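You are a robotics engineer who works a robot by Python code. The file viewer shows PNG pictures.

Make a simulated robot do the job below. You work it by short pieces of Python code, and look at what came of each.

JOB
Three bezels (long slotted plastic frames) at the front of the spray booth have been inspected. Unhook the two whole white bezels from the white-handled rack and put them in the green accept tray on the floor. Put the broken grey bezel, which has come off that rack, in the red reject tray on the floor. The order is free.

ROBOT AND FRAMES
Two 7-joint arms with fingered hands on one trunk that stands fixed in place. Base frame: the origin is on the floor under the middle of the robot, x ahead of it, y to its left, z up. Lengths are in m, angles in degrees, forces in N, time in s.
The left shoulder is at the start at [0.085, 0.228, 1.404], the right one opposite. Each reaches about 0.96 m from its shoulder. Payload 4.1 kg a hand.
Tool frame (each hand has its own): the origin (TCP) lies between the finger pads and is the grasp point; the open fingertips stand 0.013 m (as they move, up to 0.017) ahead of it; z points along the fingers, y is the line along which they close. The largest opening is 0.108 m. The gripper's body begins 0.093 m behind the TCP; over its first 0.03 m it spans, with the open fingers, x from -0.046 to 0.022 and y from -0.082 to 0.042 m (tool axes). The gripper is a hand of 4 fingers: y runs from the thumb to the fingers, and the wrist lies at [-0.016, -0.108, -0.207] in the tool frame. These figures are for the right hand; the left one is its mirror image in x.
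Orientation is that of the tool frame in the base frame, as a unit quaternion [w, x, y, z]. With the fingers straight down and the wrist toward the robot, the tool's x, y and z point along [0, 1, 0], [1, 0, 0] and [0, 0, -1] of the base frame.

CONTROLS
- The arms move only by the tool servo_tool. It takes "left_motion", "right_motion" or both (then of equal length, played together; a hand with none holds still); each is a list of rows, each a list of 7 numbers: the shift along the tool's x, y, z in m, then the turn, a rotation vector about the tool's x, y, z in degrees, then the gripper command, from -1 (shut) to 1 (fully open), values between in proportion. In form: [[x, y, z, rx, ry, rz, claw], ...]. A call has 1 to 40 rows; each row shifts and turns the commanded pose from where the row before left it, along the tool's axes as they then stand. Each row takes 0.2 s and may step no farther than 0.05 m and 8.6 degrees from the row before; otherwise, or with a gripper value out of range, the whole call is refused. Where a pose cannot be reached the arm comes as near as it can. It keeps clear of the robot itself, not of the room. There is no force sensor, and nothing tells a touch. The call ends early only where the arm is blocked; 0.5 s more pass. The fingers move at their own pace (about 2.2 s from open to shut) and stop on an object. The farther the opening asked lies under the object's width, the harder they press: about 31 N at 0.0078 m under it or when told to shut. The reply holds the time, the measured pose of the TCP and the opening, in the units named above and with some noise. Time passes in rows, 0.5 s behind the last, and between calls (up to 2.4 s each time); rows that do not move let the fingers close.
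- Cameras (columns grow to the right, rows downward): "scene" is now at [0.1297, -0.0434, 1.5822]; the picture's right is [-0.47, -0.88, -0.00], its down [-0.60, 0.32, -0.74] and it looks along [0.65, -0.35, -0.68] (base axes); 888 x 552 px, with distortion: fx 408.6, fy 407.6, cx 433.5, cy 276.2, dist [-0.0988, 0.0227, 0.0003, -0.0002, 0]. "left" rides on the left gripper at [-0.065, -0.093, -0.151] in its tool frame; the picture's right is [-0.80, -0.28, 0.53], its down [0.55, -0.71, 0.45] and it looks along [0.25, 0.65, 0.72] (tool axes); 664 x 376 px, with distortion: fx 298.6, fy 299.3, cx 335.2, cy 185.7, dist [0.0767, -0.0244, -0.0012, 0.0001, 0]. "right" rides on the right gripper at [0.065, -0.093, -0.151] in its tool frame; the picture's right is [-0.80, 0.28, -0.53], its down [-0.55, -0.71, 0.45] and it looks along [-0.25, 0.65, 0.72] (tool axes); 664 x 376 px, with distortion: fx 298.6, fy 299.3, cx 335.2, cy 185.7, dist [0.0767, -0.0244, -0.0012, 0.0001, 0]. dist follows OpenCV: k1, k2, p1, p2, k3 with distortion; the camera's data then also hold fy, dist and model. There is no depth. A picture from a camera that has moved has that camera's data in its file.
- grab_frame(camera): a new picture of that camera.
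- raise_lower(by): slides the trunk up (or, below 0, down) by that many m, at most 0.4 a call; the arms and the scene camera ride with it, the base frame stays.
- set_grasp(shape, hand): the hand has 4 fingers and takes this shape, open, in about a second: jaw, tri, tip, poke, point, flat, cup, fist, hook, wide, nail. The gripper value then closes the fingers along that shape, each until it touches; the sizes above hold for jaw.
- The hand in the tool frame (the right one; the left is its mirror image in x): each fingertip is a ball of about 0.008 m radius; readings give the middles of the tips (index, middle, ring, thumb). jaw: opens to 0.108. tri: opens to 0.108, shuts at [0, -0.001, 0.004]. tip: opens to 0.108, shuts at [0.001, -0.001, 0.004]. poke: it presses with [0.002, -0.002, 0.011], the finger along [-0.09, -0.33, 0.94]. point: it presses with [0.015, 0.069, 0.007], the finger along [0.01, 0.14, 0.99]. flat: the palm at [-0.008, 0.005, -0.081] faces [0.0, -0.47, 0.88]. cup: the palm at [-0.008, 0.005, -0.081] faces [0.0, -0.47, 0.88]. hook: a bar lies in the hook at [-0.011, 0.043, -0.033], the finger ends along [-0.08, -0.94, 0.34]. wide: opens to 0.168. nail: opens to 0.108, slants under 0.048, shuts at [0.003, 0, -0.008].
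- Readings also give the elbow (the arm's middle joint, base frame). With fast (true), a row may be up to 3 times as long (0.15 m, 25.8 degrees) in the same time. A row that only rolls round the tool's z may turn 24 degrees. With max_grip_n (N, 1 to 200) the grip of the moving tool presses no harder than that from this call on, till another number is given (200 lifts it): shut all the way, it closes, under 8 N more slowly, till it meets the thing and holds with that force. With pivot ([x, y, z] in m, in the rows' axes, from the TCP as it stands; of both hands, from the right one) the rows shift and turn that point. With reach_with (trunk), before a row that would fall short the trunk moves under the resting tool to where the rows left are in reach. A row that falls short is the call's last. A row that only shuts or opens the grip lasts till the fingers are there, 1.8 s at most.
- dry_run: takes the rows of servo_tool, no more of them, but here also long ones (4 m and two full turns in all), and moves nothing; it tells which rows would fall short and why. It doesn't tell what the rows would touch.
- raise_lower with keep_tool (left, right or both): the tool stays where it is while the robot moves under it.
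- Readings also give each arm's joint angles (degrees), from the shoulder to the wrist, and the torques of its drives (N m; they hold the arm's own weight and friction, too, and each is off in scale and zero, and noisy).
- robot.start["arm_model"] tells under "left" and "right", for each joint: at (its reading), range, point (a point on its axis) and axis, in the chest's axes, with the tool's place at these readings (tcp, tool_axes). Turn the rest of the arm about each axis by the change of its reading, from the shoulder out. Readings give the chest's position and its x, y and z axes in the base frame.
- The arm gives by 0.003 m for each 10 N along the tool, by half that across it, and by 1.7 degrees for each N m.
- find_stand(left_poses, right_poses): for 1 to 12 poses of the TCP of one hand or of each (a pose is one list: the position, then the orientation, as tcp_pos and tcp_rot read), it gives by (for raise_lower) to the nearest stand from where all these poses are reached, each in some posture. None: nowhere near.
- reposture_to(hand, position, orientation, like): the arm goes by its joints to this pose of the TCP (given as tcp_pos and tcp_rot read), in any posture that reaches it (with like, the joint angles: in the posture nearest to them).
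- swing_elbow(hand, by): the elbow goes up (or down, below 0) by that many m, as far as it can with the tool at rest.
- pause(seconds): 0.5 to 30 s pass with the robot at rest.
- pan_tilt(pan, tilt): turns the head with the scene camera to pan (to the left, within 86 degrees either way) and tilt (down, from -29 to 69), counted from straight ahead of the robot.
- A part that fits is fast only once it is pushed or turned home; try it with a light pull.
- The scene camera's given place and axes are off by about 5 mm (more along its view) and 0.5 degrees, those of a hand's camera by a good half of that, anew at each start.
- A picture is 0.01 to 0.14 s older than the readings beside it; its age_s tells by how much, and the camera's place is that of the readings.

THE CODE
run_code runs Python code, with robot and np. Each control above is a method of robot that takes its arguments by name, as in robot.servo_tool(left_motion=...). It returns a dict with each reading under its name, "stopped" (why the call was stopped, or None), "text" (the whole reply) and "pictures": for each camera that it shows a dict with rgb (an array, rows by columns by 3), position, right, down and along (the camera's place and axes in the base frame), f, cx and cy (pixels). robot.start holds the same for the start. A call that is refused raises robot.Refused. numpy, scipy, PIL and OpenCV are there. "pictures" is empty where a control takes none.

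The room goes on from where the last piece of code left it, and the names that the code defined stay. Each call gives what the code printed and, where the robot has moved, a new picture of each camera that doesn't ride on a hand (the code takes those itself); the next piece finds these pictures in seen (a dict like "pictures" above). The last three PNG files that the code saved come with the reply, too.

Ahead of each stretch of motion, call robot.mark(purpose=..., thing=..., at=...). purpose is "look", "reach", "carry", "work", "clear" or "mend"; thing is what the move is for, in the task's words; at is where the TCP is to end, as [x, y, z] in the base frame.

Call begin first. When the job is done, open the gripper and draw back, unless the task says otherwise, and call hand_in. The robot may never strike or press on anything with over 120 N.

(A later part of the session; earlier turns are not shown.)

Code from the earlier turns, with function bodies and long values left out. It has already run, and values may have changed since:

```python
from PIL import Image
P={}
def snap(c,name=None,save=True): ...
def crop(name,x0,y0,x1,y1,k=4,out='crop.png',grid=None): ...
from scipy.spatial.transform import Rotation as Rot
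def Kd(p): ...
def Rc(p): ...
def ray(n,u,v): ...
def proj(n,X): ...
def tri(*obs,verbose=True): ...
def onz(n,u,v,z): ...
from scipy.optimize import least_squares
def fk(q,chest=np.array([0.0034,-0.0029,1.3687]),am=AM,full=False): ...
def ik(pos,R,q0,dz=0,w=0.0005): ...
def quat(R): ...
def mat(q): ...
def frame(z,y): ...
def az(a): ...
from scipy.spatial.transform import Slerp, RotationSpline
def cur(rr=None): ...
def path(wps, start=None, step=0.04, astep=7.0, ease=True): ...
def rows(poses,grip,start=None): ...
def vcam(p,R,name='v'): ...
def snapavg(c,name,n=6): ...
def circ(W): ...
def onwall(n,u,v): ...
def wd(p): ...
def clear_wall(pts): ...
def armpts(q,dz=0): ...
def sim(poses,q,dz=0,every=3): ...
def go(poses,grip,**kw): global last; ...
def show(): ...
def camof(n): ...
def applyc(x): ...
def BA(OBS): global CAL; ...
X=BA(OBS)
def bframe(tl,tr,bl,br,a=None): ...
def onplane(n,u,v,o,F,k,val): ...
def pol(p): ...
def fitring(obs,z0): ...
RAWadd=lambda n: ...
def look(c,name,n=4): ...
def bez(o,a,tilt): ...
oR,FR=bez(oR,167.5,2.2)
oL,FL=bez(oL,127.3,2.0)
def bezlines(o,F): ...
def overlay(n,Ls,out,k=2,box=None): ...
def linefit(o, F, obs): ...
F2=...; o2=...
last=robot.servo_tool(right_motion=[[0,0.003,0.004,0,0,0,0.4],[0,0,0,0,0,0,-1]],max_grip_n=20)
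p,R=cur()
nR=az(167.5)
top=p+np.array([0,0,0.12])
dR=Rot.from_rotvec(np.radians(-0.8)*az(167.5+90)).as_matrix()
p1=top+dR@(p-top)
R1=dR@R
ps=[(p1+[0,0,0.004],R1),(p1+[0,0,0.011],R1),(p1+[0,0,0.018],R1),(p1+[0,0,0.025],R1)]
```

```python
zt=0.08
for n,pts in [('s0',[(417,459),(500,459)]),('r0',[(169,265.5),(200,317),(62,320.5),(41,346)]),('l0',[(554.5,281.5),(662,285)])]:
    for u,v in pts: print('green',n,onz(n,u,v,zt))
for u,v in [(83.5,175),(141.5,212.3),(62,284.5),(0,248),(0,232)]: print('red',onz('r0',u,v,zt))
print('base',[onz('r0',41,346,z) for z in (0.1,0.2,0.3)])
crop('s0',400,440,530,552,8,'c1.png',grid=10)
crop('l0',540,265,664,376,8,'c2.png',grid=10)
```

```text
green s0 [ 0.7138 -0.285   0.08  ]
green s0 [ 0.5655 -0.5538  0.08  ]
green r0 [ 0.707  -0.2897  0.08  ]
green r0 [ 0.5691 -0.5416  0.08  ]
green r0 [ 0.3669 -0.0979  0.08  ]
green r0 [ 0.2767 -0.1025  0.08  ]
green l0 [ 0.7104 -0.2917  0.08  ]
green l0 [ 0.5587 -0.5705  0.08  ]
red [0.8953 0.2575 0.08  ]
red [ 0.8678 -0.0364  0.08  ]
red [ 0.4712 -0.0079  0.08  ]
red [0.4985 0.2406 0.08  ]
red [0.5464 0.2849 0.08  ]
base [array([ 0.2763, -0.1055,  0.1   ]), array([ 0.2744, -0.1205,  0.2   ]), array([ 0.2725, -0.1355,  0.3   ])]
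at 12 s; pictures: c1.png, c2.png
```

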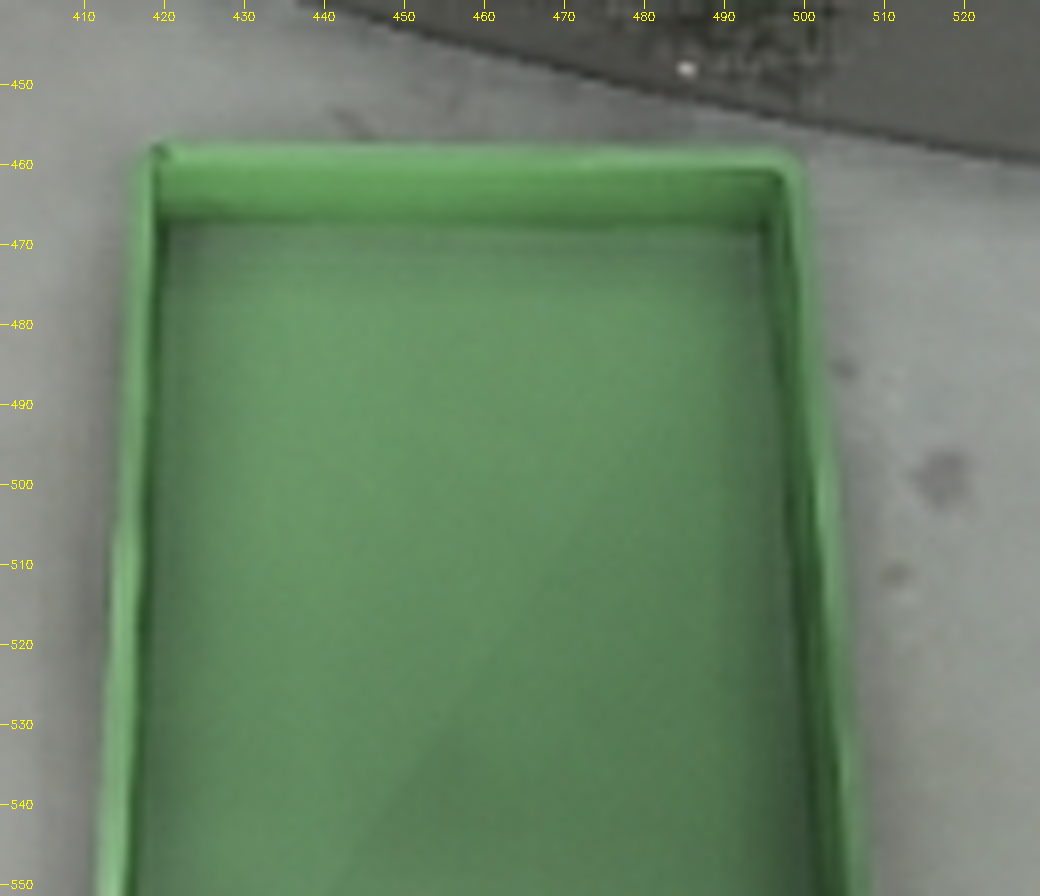

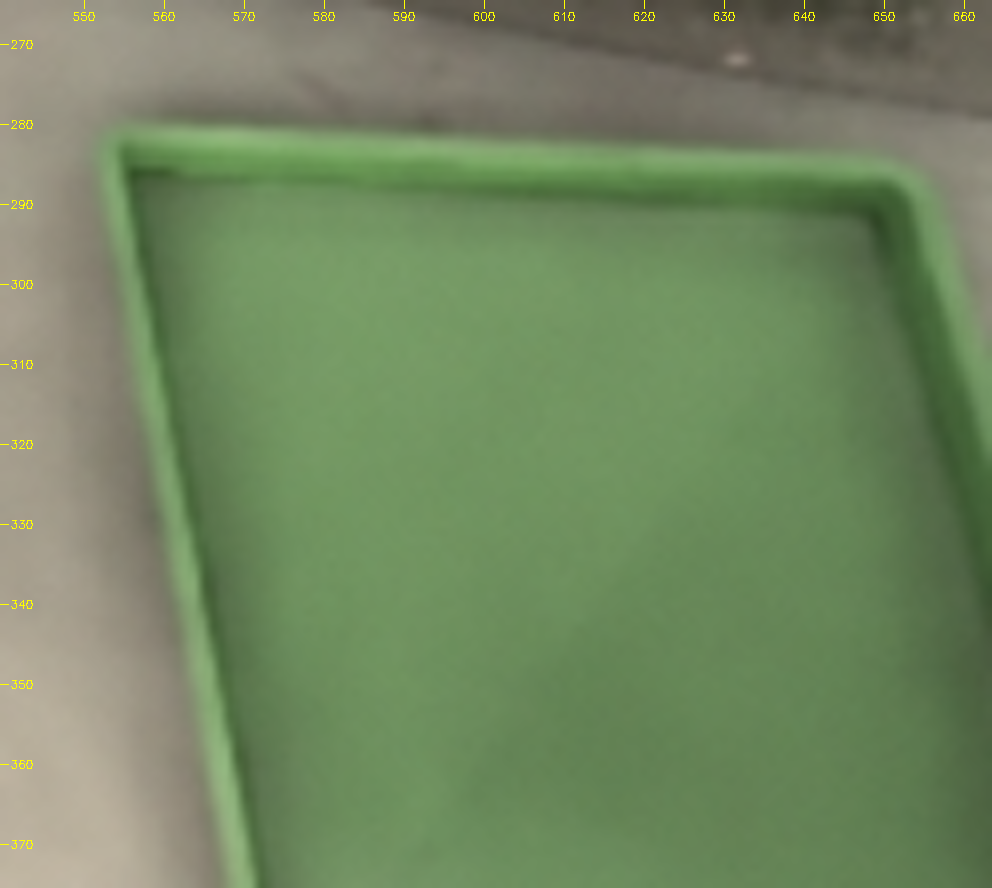

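```python
GC=np.array([0.4665,-0.323,0]);RC=np.array([0.944,-0.628])
Rdn=frame([0,0,-1],az(61))
p,R=cur()
# bezel outline in the tool frame
BZ=np.array([[h,t,z] for t in(-0.026,0.026) for h,z in [(-0.135,-0.022),(-0.135,0.003),(-0.076,0.036),(0.076,0.036),(0.135,0.003),(0.135,-0.022),(0,-0.022)]])
def rackclear(pts):
    d=np.linalg.norm(pts[:,:2]-RC,axis=1)-0.225;dz=np.maximum(np.maximum(1.26-pts[:,2],pts[:,2]-1.56),0);return np.hypot(np.maximum(d,0),dz).min()
out1=(p+nR*0.03+[0,0,0.002],R);out2=(p+nR*0.085+[0,0,0.002],R)
pl1=GC+az(61)*0.055
s2=Slerp([0,1],Rot.from_matrix([R,Rdn]))
ps1=path([out1],step=0.01,ease=False)+path([out2],start=out1,step=0.028,ease=False)
ps2=path([(np.array([0.57,-0.48,1.33]),s2(0.3).as_matrix()),(np.array([0.50,-0.33,1.08]),s2(0.85).as_matrix()),(pl1+[0,0,0.90],Rdn)],start=out2,step=0.046,astep=7)
q=sim(ps1+ps2,last['right_joint angles'])
for a,b in ps1+ps2: 
    B=a+BZ@b.T;print(round(rackclear(B),3),np.round(clear_wall(B),3),end=' | ')
print(len(ps1),len(ps2))
print(robot.dry_run(right_motion=rows(ps1+ps2,-1))['text'])
for dz in (-0.70,-0.75,-0.8): print(dz,ik(pl1+[0,0,0.045],Rdn,q,dz))
```

```text
0 [ 0.747 -0.584  1.427] [  30.   63.   14.   90.   94.  -45. -115.] 0.0 0.0 wall [0.454 0.341]
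3 [ 0.725 -0.579  1.429] [  26.   64.   17.   95.   93.  -45. -112.] 0.0 0.0 wall [0.457 0.339]
6 [ 0.656 -0.556  1.418] [ 13.  65.  25. 110.  89. -44. -98.] 0.0 0.0 wall [0.472 0.347]
9 [ 0.58  -0.493  1.347] [  0.  66.  29. 128.  78. -53. -68.] 0.0 0.0 wall [0.46  0.389]
12 [ 0.539 -0.43   1.261] [ -2.  66.  22. 136.  73. -61. -46.] 0.0 0.0 wall [0.39  0.435]
15 [ 0.511 -0.369  1.161] [  1.  64.   7. 139.  70. -67. -30.] 0.0 0.0 wall [0.328 0.492]
18 [ 0.498 -0.318  1.048] [  5.  56.  -8. 132.  67. -71. -24.] 0.0 0.0 wall [0.278 0.573]
21 [ 0.493 -0.28   0.921] [  5.  46. -20. 119.  61. -67. -27.] 0.0 0.0 wall [0.259 0.688]
22 [ 0.493 -0.275  0.9  ] [  5.  44. -21. 116.  61. -66. -28.] 0.0 0.0 wall [0.258 0.708]
0.0 [0.407 0.227] | 0.0 [0.406 0.225] | 0.0 [0.406 0.223] | 0.0 [0.406 0.221] | 0.0 [0.404 0.218] | 0.018 [0.403 0.217] | 0.034 [0.393 0.226] | 0.058 [0.372 0.247] | 0.081 [0.353 0.271] | 0.1 [0.34 0.3 ] | 0.116 [0.332 0.332] | 0.124 [0.329 0.368] | 0.131 [0.319 0.407] | 0.14 [0.309 0.449] | 0.148 [0.304 0.494] | 0.162 [0.291 0.541] | 0.187 [0.256 0.591] | 0.214 [0.224 0.642] | 0.25 [0.198 0.692] | 0.29 [0.167 0.742] | 0.332 [0.139 0.792] | 0.376 [0.124 0.842] | 0.398 [0.124 0.867] | 6 17
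every row is in reach
right fingertips at the last pose, as now bent (base frame): [[0.497, -0.244, 0.899], [0.513, -0.252, 0.899], [0.529, -0.261, 0.903], [0.477, -0.305, 0.9]]
-0.7 (array([  5.3941,  35.4603, -27.8804,  93.0774,  59.7896, -52.7683, -45.2555]), np.float64(7.584786860333203e-07), np.float64(0.00020919973300423603))
-0.75 (array([  4.6077,  38.5164, -26.0348, 101.7072,  58.8457, -57.2145, -39.1285]), np.float64(4.360965607254902e-07), np.float64(0.00011549900609283713))
-0.8 (array([  4.5676,  41.3905, -23.871 , 109.2427,  59.1528, -61.6383, -33.6955]), np.float64(2.0256913892035783e-07), np.float64(5.21691908835002e-05))
at 12 s; pictures: scene
```

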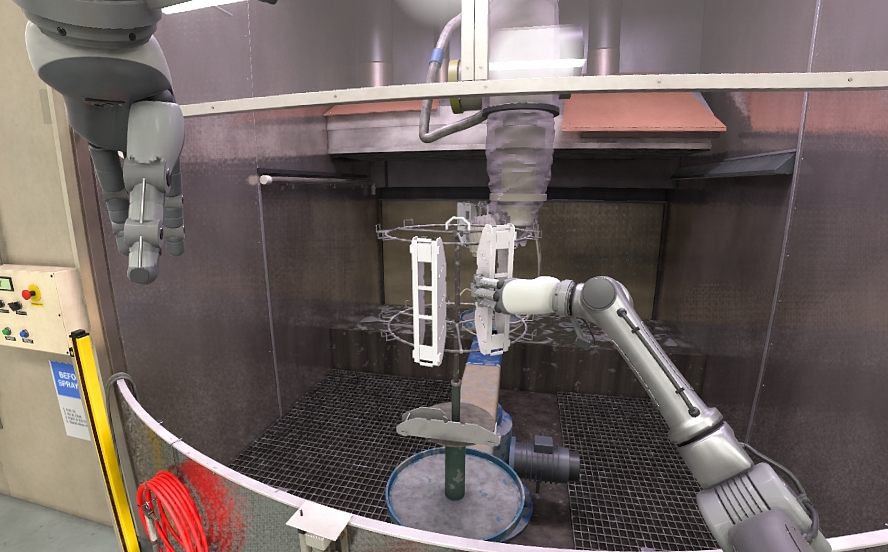

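```python
robot.mark(purpose='carry',thing='whole white bezel to the green accept tray',at=[float(pl1[0]),float(pl1[1]),0.045])
go(ps1[:5],-1)
look('right','r5');look('scene','s5')
Image.fromarray(P['r5']['rgb']).resize((1328,752),Image.BICUBIC).save('c1.png')
overlay('s5',bezlines(oL,FL),'c2.png',5,(370,210,590,390))
```

```text
time_s 14.4
right_tcp_pos [0.697, -0.5725, 1.4332]
right_tcp_rot [0.713, 0.076, 0.693, -0.08]
right_gripper_width 0.0441
right_joint angles [20.0, 66.2, 20.6, 101.5, 92.7, -43.0, -106.9]
right_joint torques [13.91, 19.8, 8.82, 4.03, -0.67, 1.26, -0.02]
right_elbow [0.1865, -0.5854, 1.2497]
chest position [0.0041, -0.0029, 1.3683]
trunk travel left (down, up) [-0.875, 0.065]
err [-0.0012  0.0003  0.0046] 0.08
at 14 s; pictures: scene, c1.png, c2.png
```

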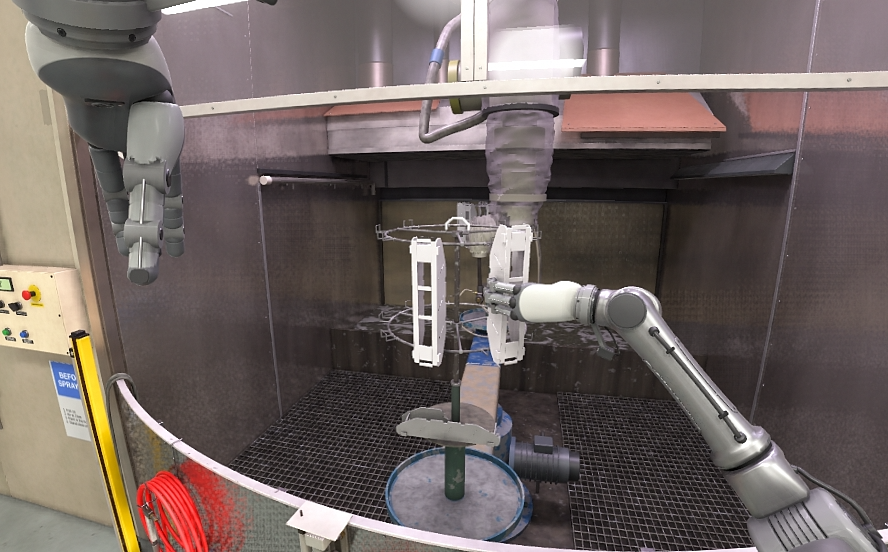

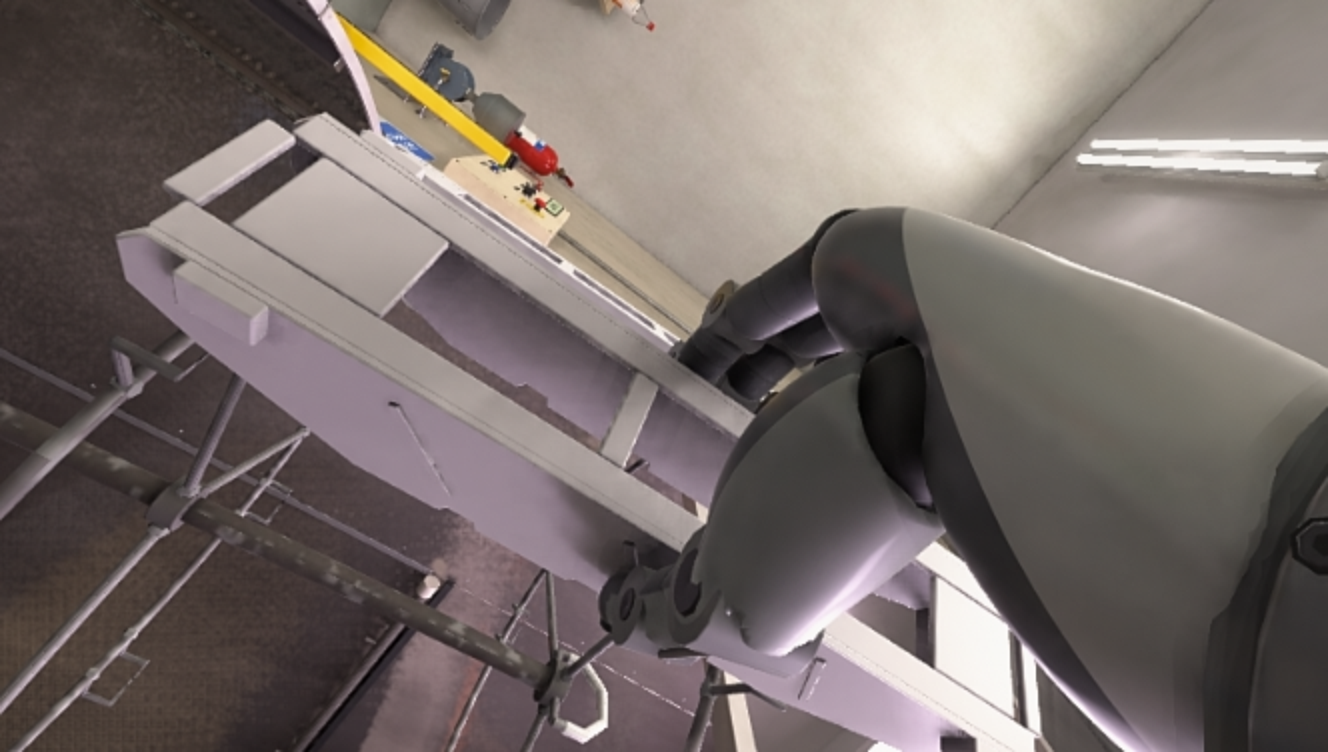

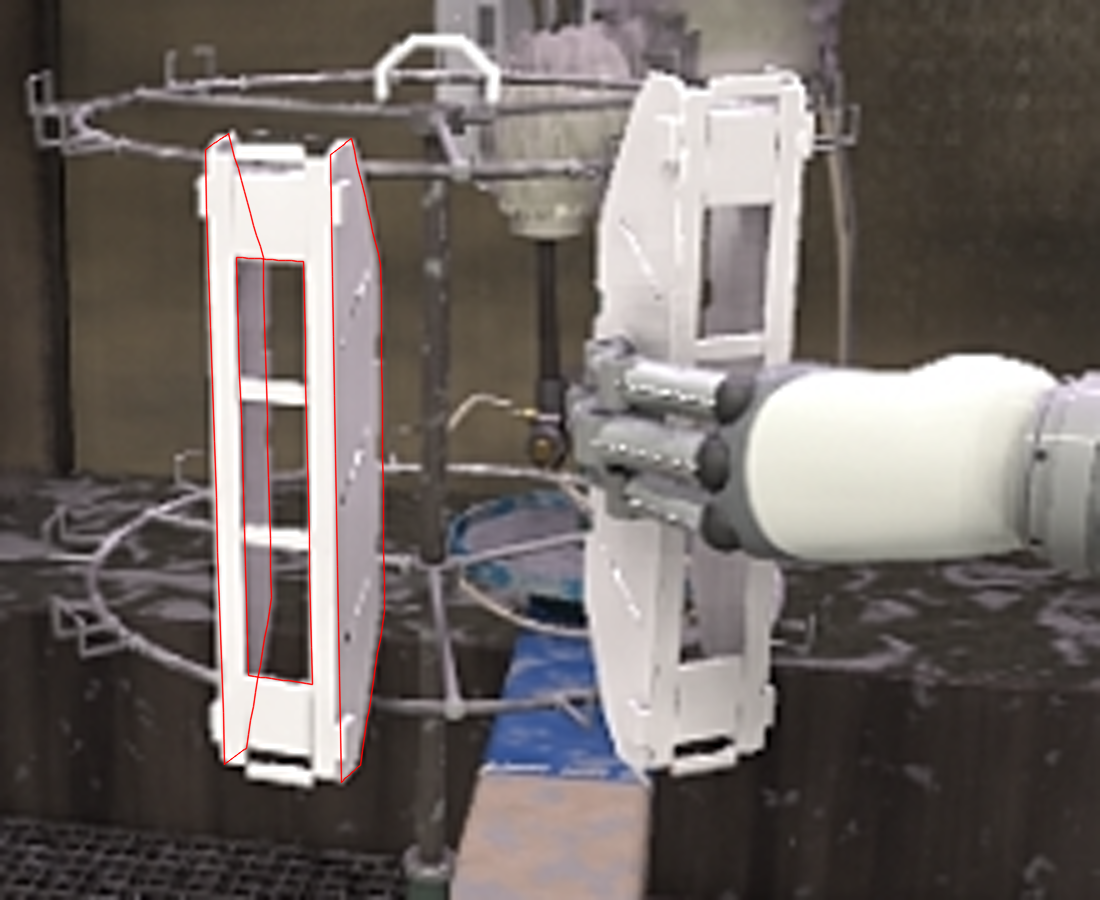

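```python
ps2=path([(np.array([0.655,-0.558,1.425]),s2(0.02).as_matrix()),(np.array([0.57,-0.48,1.33]),s2(0.3).as_matrix()),(np.array([0.50,-0.33,1.08]),s2(0.85).as_matrix()),(pl1+[0,0,0.88],Rdn)],step=0.046,astep=7)
go(ps2,-1)
look('right','r6')
Image.fromarray(P['r6']['rgb']).resize((1328,752),Image.BICUBIC).save('c1.png')
```

```text
time_s 19.2
right_tcp_pos [0.4928, -0.2748, 0.8805]
right_tcp_rot [-0.003, 0.25, 0.968, 0.0]
right_gripper_width 0.0439
right_joint angles [6.1, 47.2, -25.6, 115.2, 60.9, -61.3, -27.2]
right_joint torques [10.93, 11.58, 7.55, 7.67, -0.7, 0.66, 0.07]
right_elbow [0.1344, -0.5114, 1.1048]
chest position [0.0036, -0.0015, 1.3672]
trunk travel left (down, up) [-0.875, 0.065]
err [-0.0004  0.0001  0.0005] 0.35
at 19 s; pictures: scene, c1.png
```

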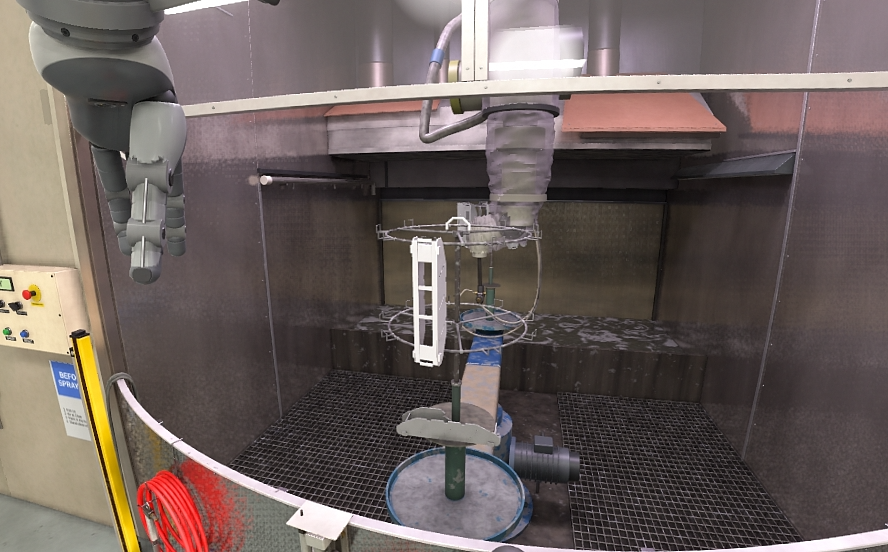

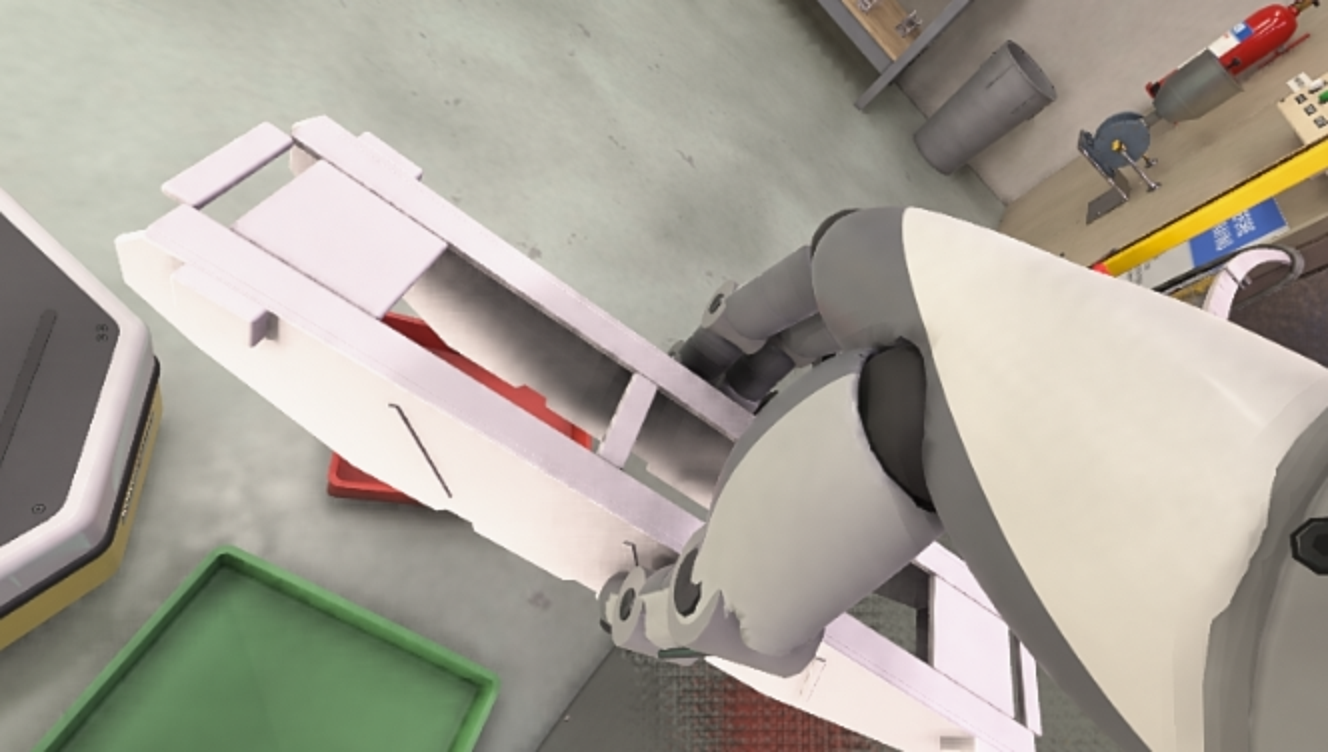

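```python
print(tri(('r6',111,275.5),('r0',62,320.5)),tri(('r6',247,340),('r0',169,265.5),('s0',418,459)))
last=robot.raise_lower(by=-0.4);print(last['stopped']);show()
look('scene','s7');look('right','r7')
last=robot.raise_lower(by=-0.26);print(last['stopped']);show()
look('right','r8');look('left','l8')
Image.fromarray(P['r8']['rgb']).resize((1328,752),Image.BICUBIC).save('c1.png')
Image.fromarray(P['l8']['rgb']).resize((1328,752),Image.BICUBIC).save('c2.png')
Image.fromarray(P['s7']['rgb']).save('c3.png')
```

```text
[ 0.364  -0.1033  0.1091] [array([ 0.5, -0.4]), array([0.1, 0.3])]
[ 0.7032 -0.2877  0.0897] [array([2.2, 0.1]), array([-0.6, -0. ]), array([0.8, 1.1])]
[ 0.364  -0.1033  0.1091] [ 0.7032 -0.2877  0.0897]
None
time_s 24.7
right_tcp_pos [0.4925, -0.2737, 0.4803]
right_tcp_rot [-0.003, 0.25, 0.968, 0.0]
right_gripper_width 0.0439
right_joint angles [6.0, 46.6, -25.1, 115.0, 60.8, -61.9, -27.6]
right_joint torques [10.98, 10.95, 7.22, 7.84, -0.83, 0.71, 0.08]
right_elbow [0.1351, -0.5083, 0.702]
chest position [0.0031, -0.0017, 0.9678]
trunk travel left (down, up) [-0.475, 0.465]
None
time_s 28.4
right_tcp_pos [0.4914, -0.2747, 0.2212]
right_tcp_rot [-0.003, 0.25, 0.968, 0.0]
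right_gripper_width 0.0443
right_joint angles [6.0, 46.6, -25.0, 114.8, 61.0, -62.0, -27.8]
right_joint torques [11.16, 10.62, 7.32, 7.31, -0.78, 0.77, -0.04]
right_elbow [0.1375, -0.5071, 0.4426]
chest position [0.0028, -0.0003, 0.7083]
trunk travel left (down, up) [-0.215, 0.725]
at 28 s; pictures: scene, c1.png, c2.png, c3.png
```

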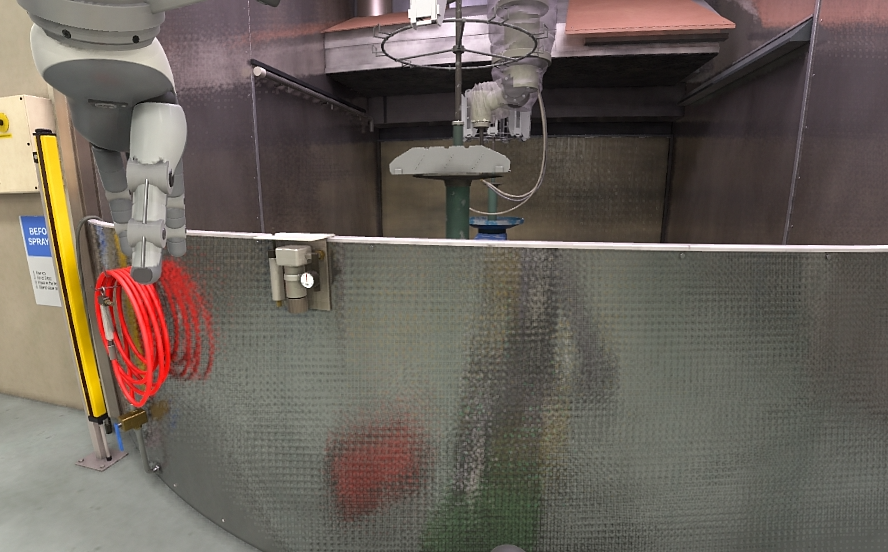

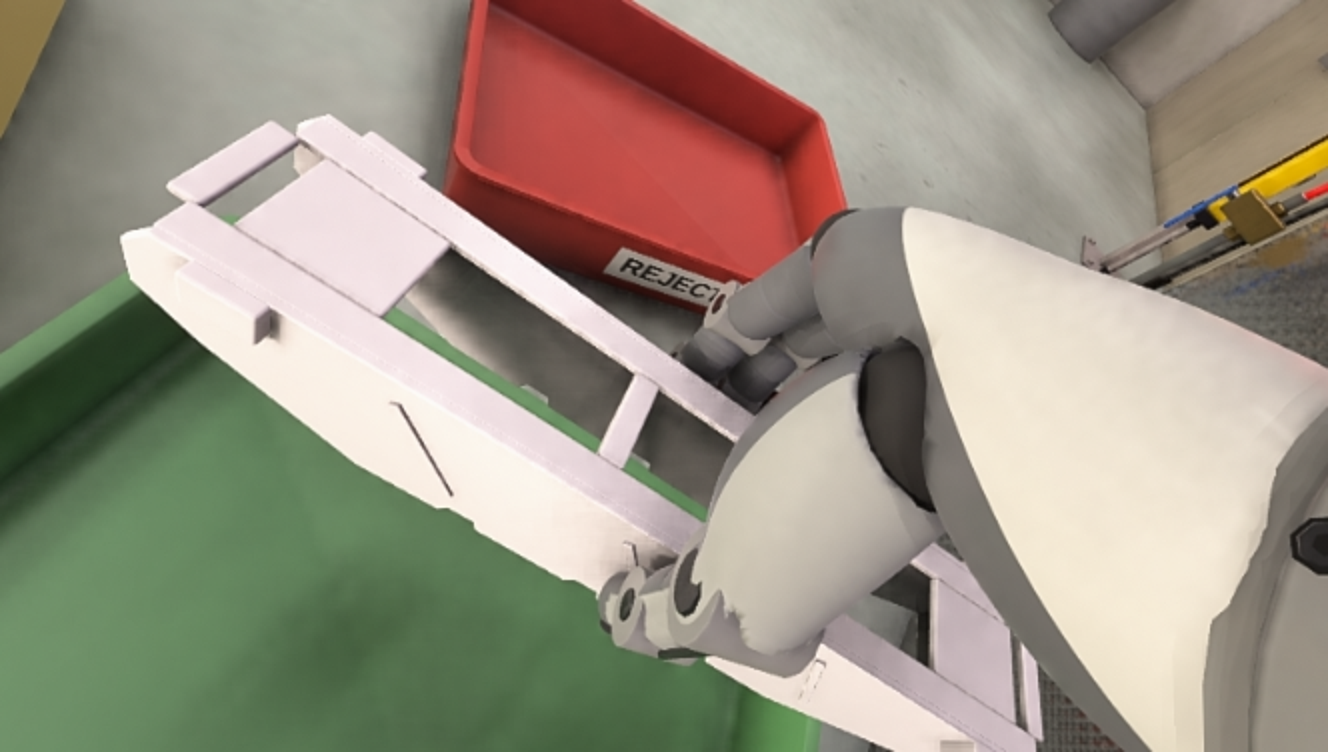

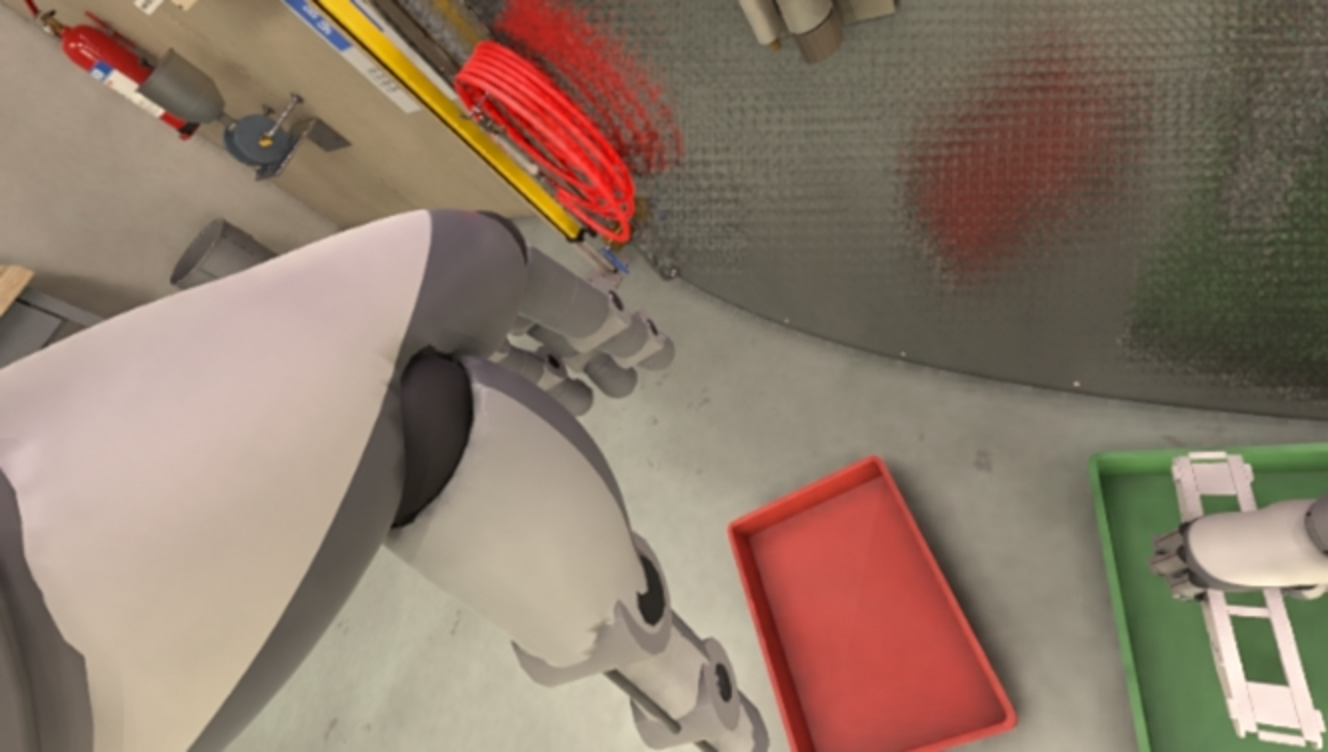

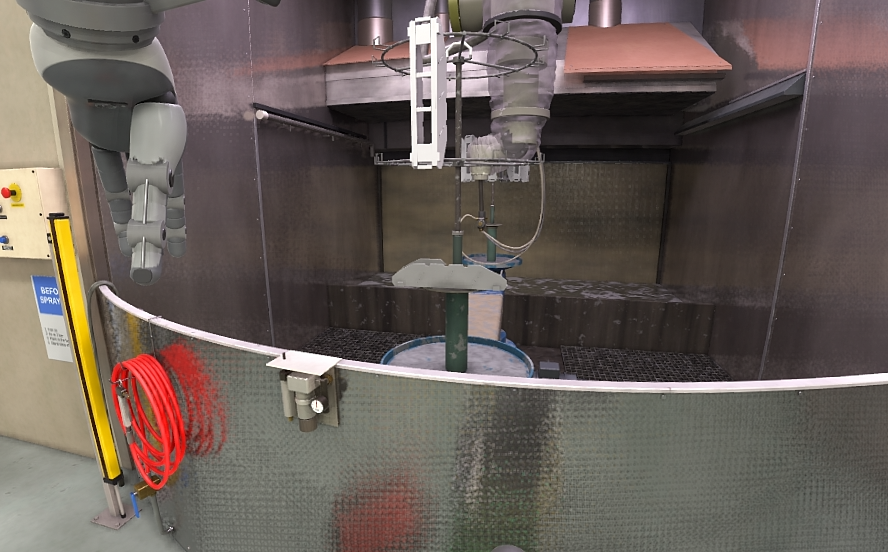

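```python
look('scene','s8')
crop('l8',350,215,520,376,6,'c1.png',grid=10)
crop('r8',210,0,430,170,5,'c2.png',grid=10)
crop('l8',535,210,664,376,6,'c3.png',grid=10)
```

```text
at 28 s; pictures: c1.png, c2.png, c3.png
```

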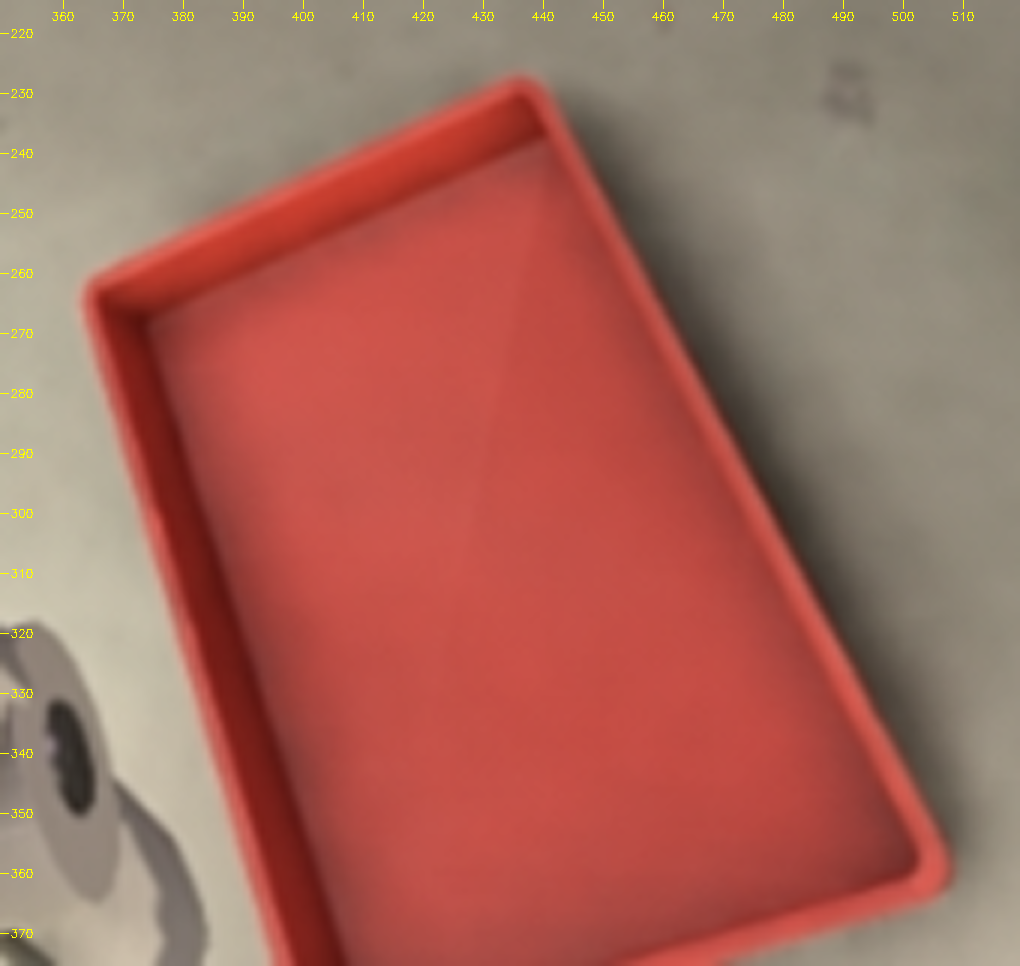

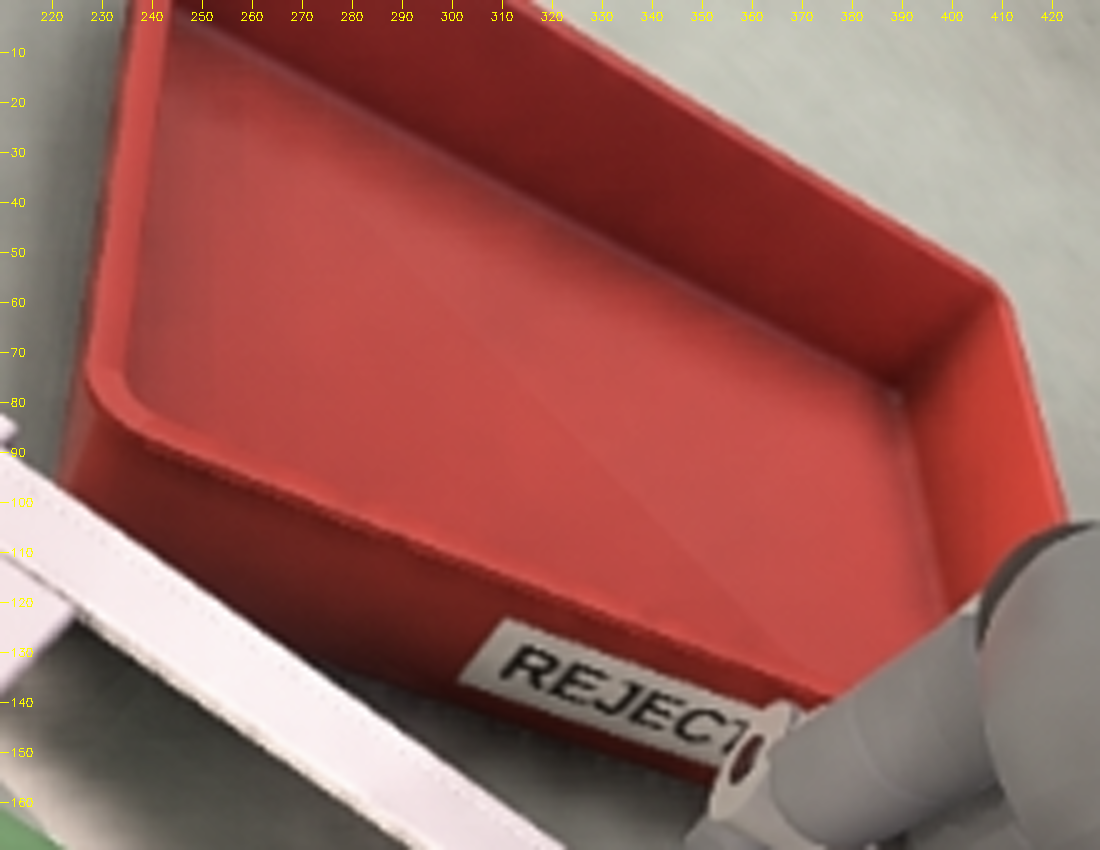

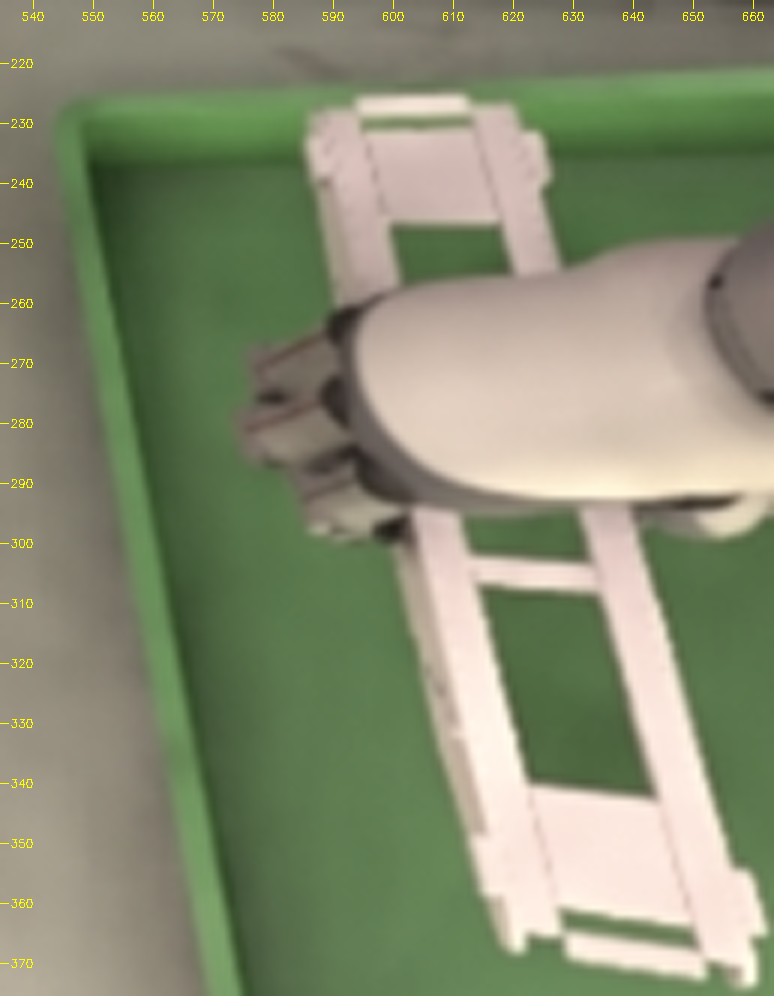

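```python
print('red floor corner');tri(('l8',374,267.5),('r8',389,78))
print('red rim far');tri(('l8',365,263),('r8',409,57.5))
print('red rim near');tri(('l8',505.5,361),('r8',232,80))
print('green floor corner A');tri(('l8',550,236.5),('s0',419.7,467),('l0',555.5,286))
print('green rim A');tri(('l8',546.5,228),('s0',418,459),('r6',247,340))
crop('r8',50,45,350,270,4,'c1.png',grid=10)
crop('r8',400,260,540,376,7,'c2.png',grid=10)
```

```text
red floor corner
[0.8874 0.2549 0.0102] [array([-0.1,  0.7]), array([0.9, 0.6])]
red rim far
[0.8902 0.2576 0.0784] [array([-0. ,  0.3]), array([0.3, 0.2])]
red rim near
[0.4707 0.0003 0.0746] [array([-0.1, -0.1]), array([-0.2, -0.1])]
green floor corner A
[ 0.7038 -0.29    0.0195] [array([-0.8, -0.4]), array([0.2, 0.2]), array([0.3, 0.2])]
green rim A
[ 0.7009 -0.2857  0.097 ] [array([0.7, 0.4]), array([0.6, 1. ]), array([ 2.2, -0.8])]
at 28 s; pictures: c1.png, c2.png
```

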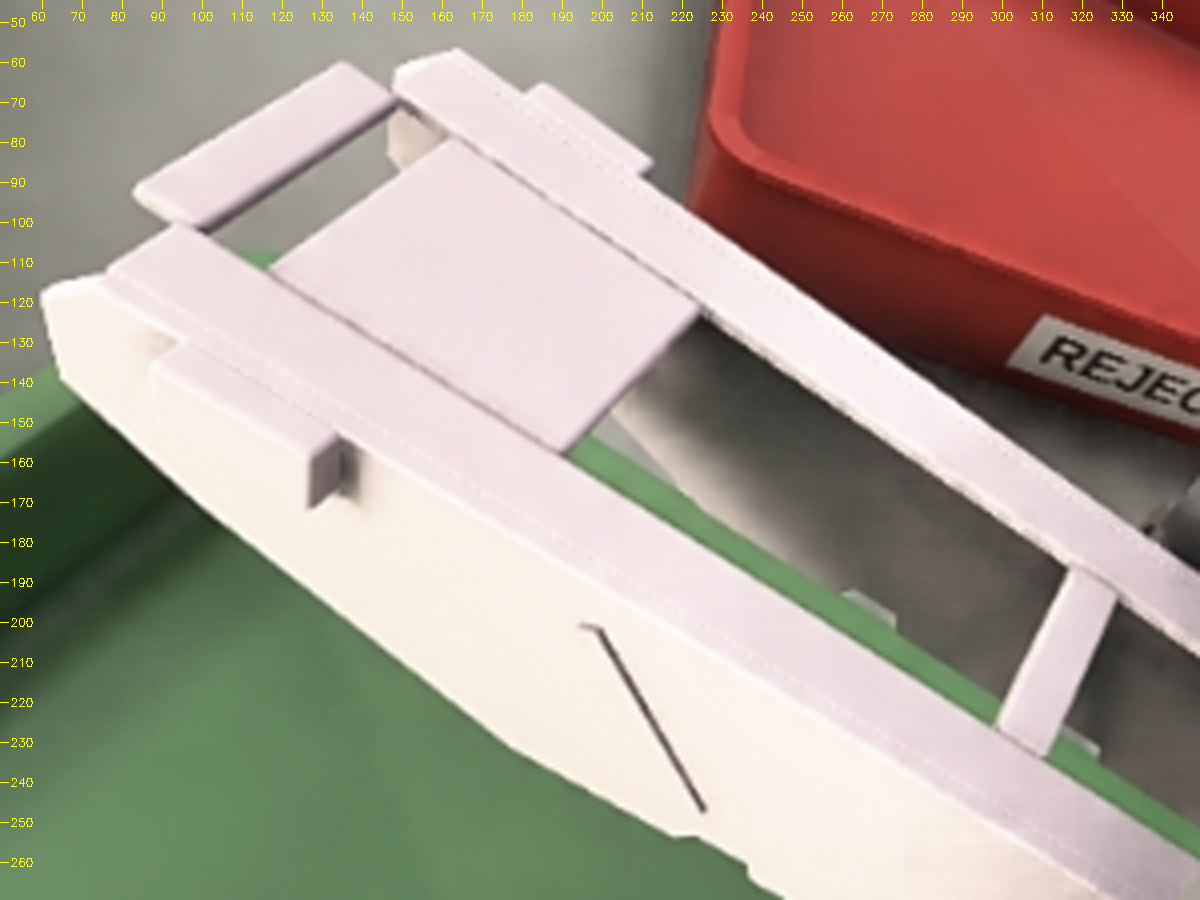

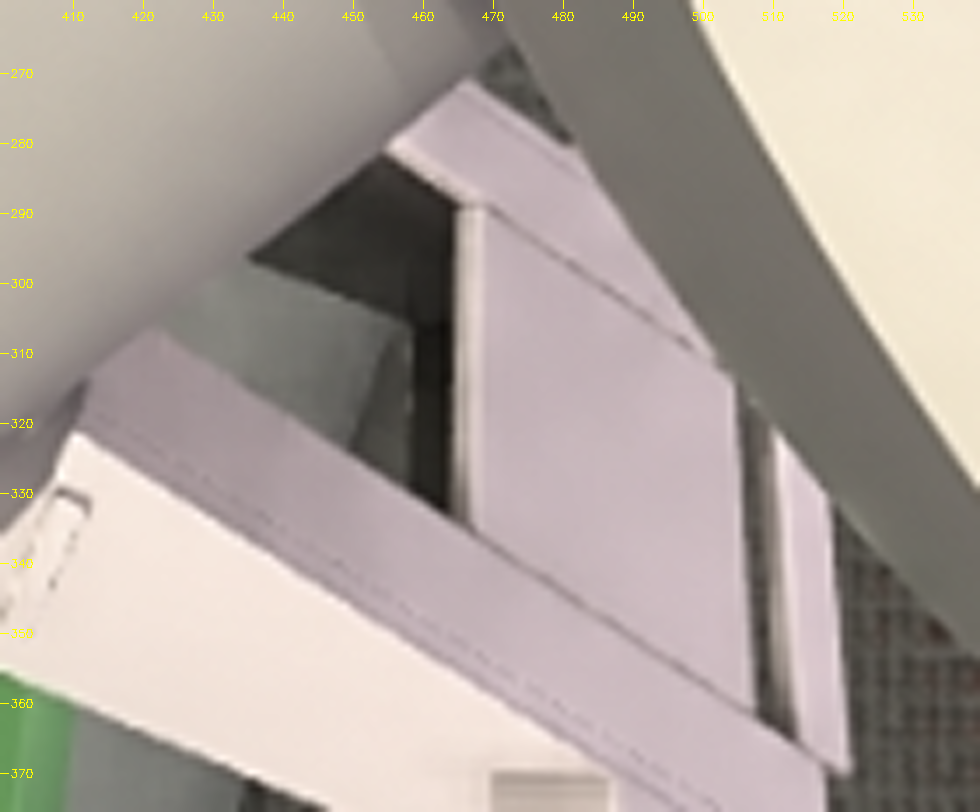

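```python
p,R=cur()
pts=[tri(('r8',468,289),('l8',599,246.8)),tri(('r8',467.5,335.5),('l8',617.5,246.8)),tri(('r8',224,121.5),('l8',622.5,340.3)),tri(('r8',188.5,157.5),('l8',644,343))]
for x in pts: print(R.T@(x-p))
def pnp(obs,o,F):
    def mk(v): return o+v[:3],F@Rot.from_rotvec(v[3:]).as_matrix()
    def f(v):
        o2,F2=mk(v);out=[]
        for n,u,w,m in obs:
            if len(m)==3: out+=list(proj(n,o2+F2@m)[0]-[u,w])
            else:
                c,d=ray(n,u,w);a=o2+F2@[m[0],m[1],0];nn=np.cross(d,F2[:,2]);nn/=np.linalg.norm(nn);out.append((a-c)@nn/np.linalg.norm(a-c)*P[n]['f'])
        return np.array(out)
    s=least_squares(f,np.zeros(6),x_scale=0.01,loss='soft_l1');print(s.fun.round(1));return mk(s.x)
W4=[(0,-.014,.09),(0,.014,.09),(0,-.014,-.09),(0,.014,-.09)]
F0=R@np.array([[0,0,-1],[0,-1,0],[-1,0,0]]).T
ob,Fb=pnp([('r8',468,289,W4[0]),('r8',467.5,335.5,W4[1]),('r8',224,121.5,W4[2]),('r8',188.5,157.5,W4[3]),('l8',599,246.8,W4[0]),('l8',617.5,246.8,W4[1]),('l8',622.5,340.3,W4[2]),('l8',644,343,W4[3]),
 ('r8',178,231,(-.056,.026)),('r8',210,249.5,(-.056,.026)),('r8',410,359.5,(-.056,.026)),('r8',200,191,(0,.026)),('r8',300,253,(0,.026)),('r8',450,345.5,(0,.026)),('r8',250,115,(0,-.026))],p+[0,0,0.02],F0)
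print(ob,Fb.T,R.T@(ob-p),Rot.from_matrix(F0.T@Fb).as_rotvec(degrees=True))
overlay('r8',bezlines(ob,Fb),'c1.png')
print([ (ob+Fb@[-.056,t,h]).round(4) for t in(-.026,.026) for h in(-.076,.076)])
```

```text
[ 0.5746 -0.3055  0.2489] [array([-0.3, -0.3]), array([ 0.1, -0.1])]
[ 0.5608 -0.3301  0.248 ] [array([-0.5, -0.7]), array([ 0.2, -0.2])]
[ 0.4211 -0.2181  0.2483] [array([0.4, 0.1]), array([0.1, 0.1])]
[ 0.4069 -0.2425  0.2474] [array([0.8, 0.2]), array([0.1, 0.2])]
[-0.0875  0.0133 -0.0283]
[-0.0874 -0.0149 -0.0273]
[ 0.0891  0.0154 -0.0266]
[ 0.0897 -0.0128 -0.0257]
[ 0.5  0.4  0.  -1.1 -0.5 -1.   0.8 -0.3 -1.1 -1.1 -1.4 -1.2  0.2  0.5  0.   0.2 -0.1 -0.9  2.2  1.3 -0.   0.5  1.7]
[ 0.4923 -0.274   0.2474] [[-0.0144 -0.0421  0.999 ]
 [-0.4877 -0.8719 -0.0438]
 [ 0.8729 -0.4879 -0.0079]] [-0.0002  0.001  -0.0262] [-0.2419 -0.1165  2.5953]
[array([ 0.4394, -0.2119,  0.1932]), array([ 0.5721, -0.286 ,  0.192 ]), array([ 0.414 , -0.2572,  0.1909]), array([ 0.5467, -0.3314,  0.1897])]
at 28 s; pictures: c1.png
```

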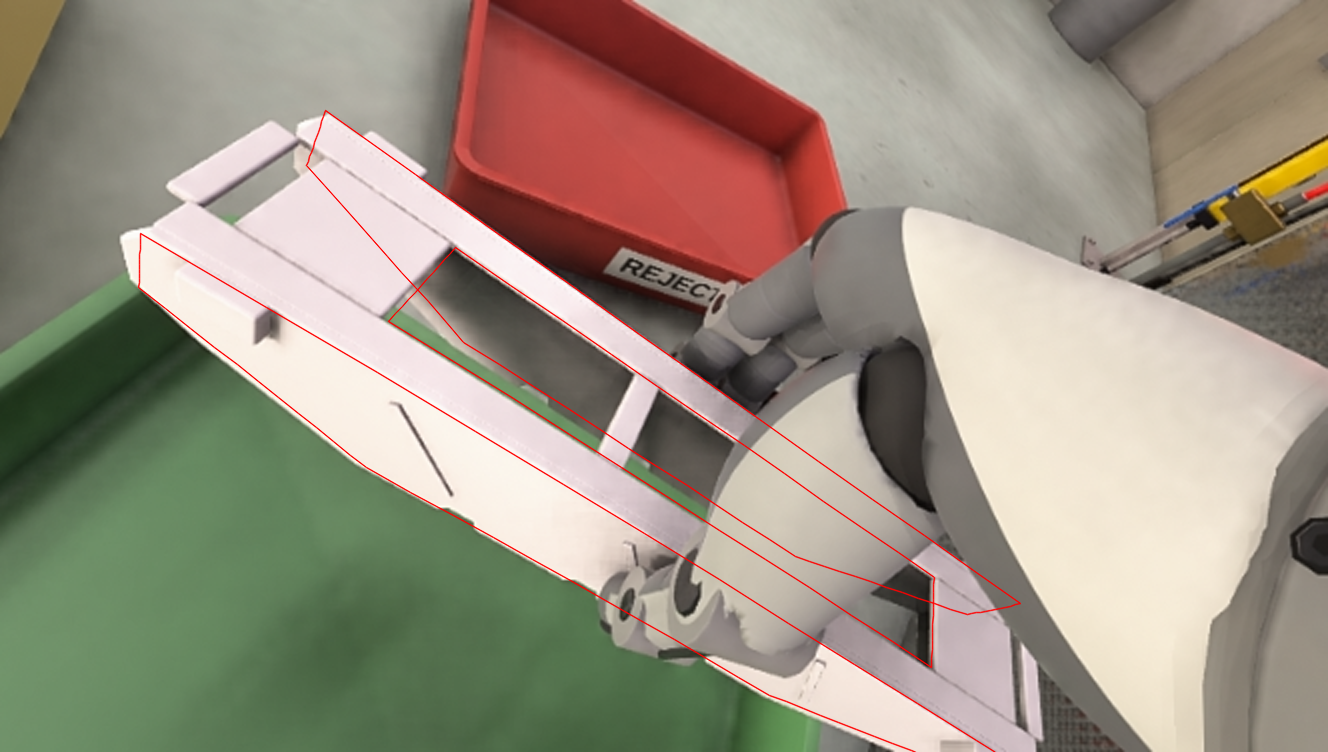

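```python
def level(Fb,k=0.8):
    v=np.cross(Fb[:,0],[0,0,1]);return Rot.from_rotvec(k*v).as_matrix()
Rp=level(Fb)@R
tg=np.array([pl1[0],pl1[1],0.0])
ps=path([(tg+[0,0,0.065],Rp)],step=0.04)+[(tg+[0,0,z],Rp) for z in (0.052,0.044,0.039)]
print(robot.dry_run(right_motion=rows(ps,-1))['text'])
go(ps,-1)
look('right','r9');look('left','l9')
Image.fromarray(P['r9']['rgb']).resize((1328,752),Image.BICUBIC).save('c1.png')
crop('l9',520,210,664,376,6,'c3.png',grid=10)
```

```text
every row is in reach
right fingertips at the last pose, as now bent (base frame): [[0.502, -0.245, 0.033], [0.518, -0.253, 0.033], [0.533, -0.261, 0.037], [0.481, -0.305, 0.037]]
time_s 30.5
right_tcp_pos [0.4929, -0.2729, 0.0385]
right_tcp_rot [-0.004, 0.249, 0.968, -0.018]
right_gripper_width 0.0439
right_joint angles [8.6, 35.2, -34.4, 85.3, 60.3, -46.8, -46.3]
right_joint torques [11.82, 9.48, 5.55, 7.56, -0.71, 0.55, 0.09]
right_elbow [0.1568, -0.4445, 0.3953]
chest position [0.0028, -0.0001, 0.7082]
trunk travel left (down, up) [-0.215, 0.725]
err [-0.0003  0.002  -0.0005] 0.13
at 31 s; pictures: scene, c1.png, c3.png
```

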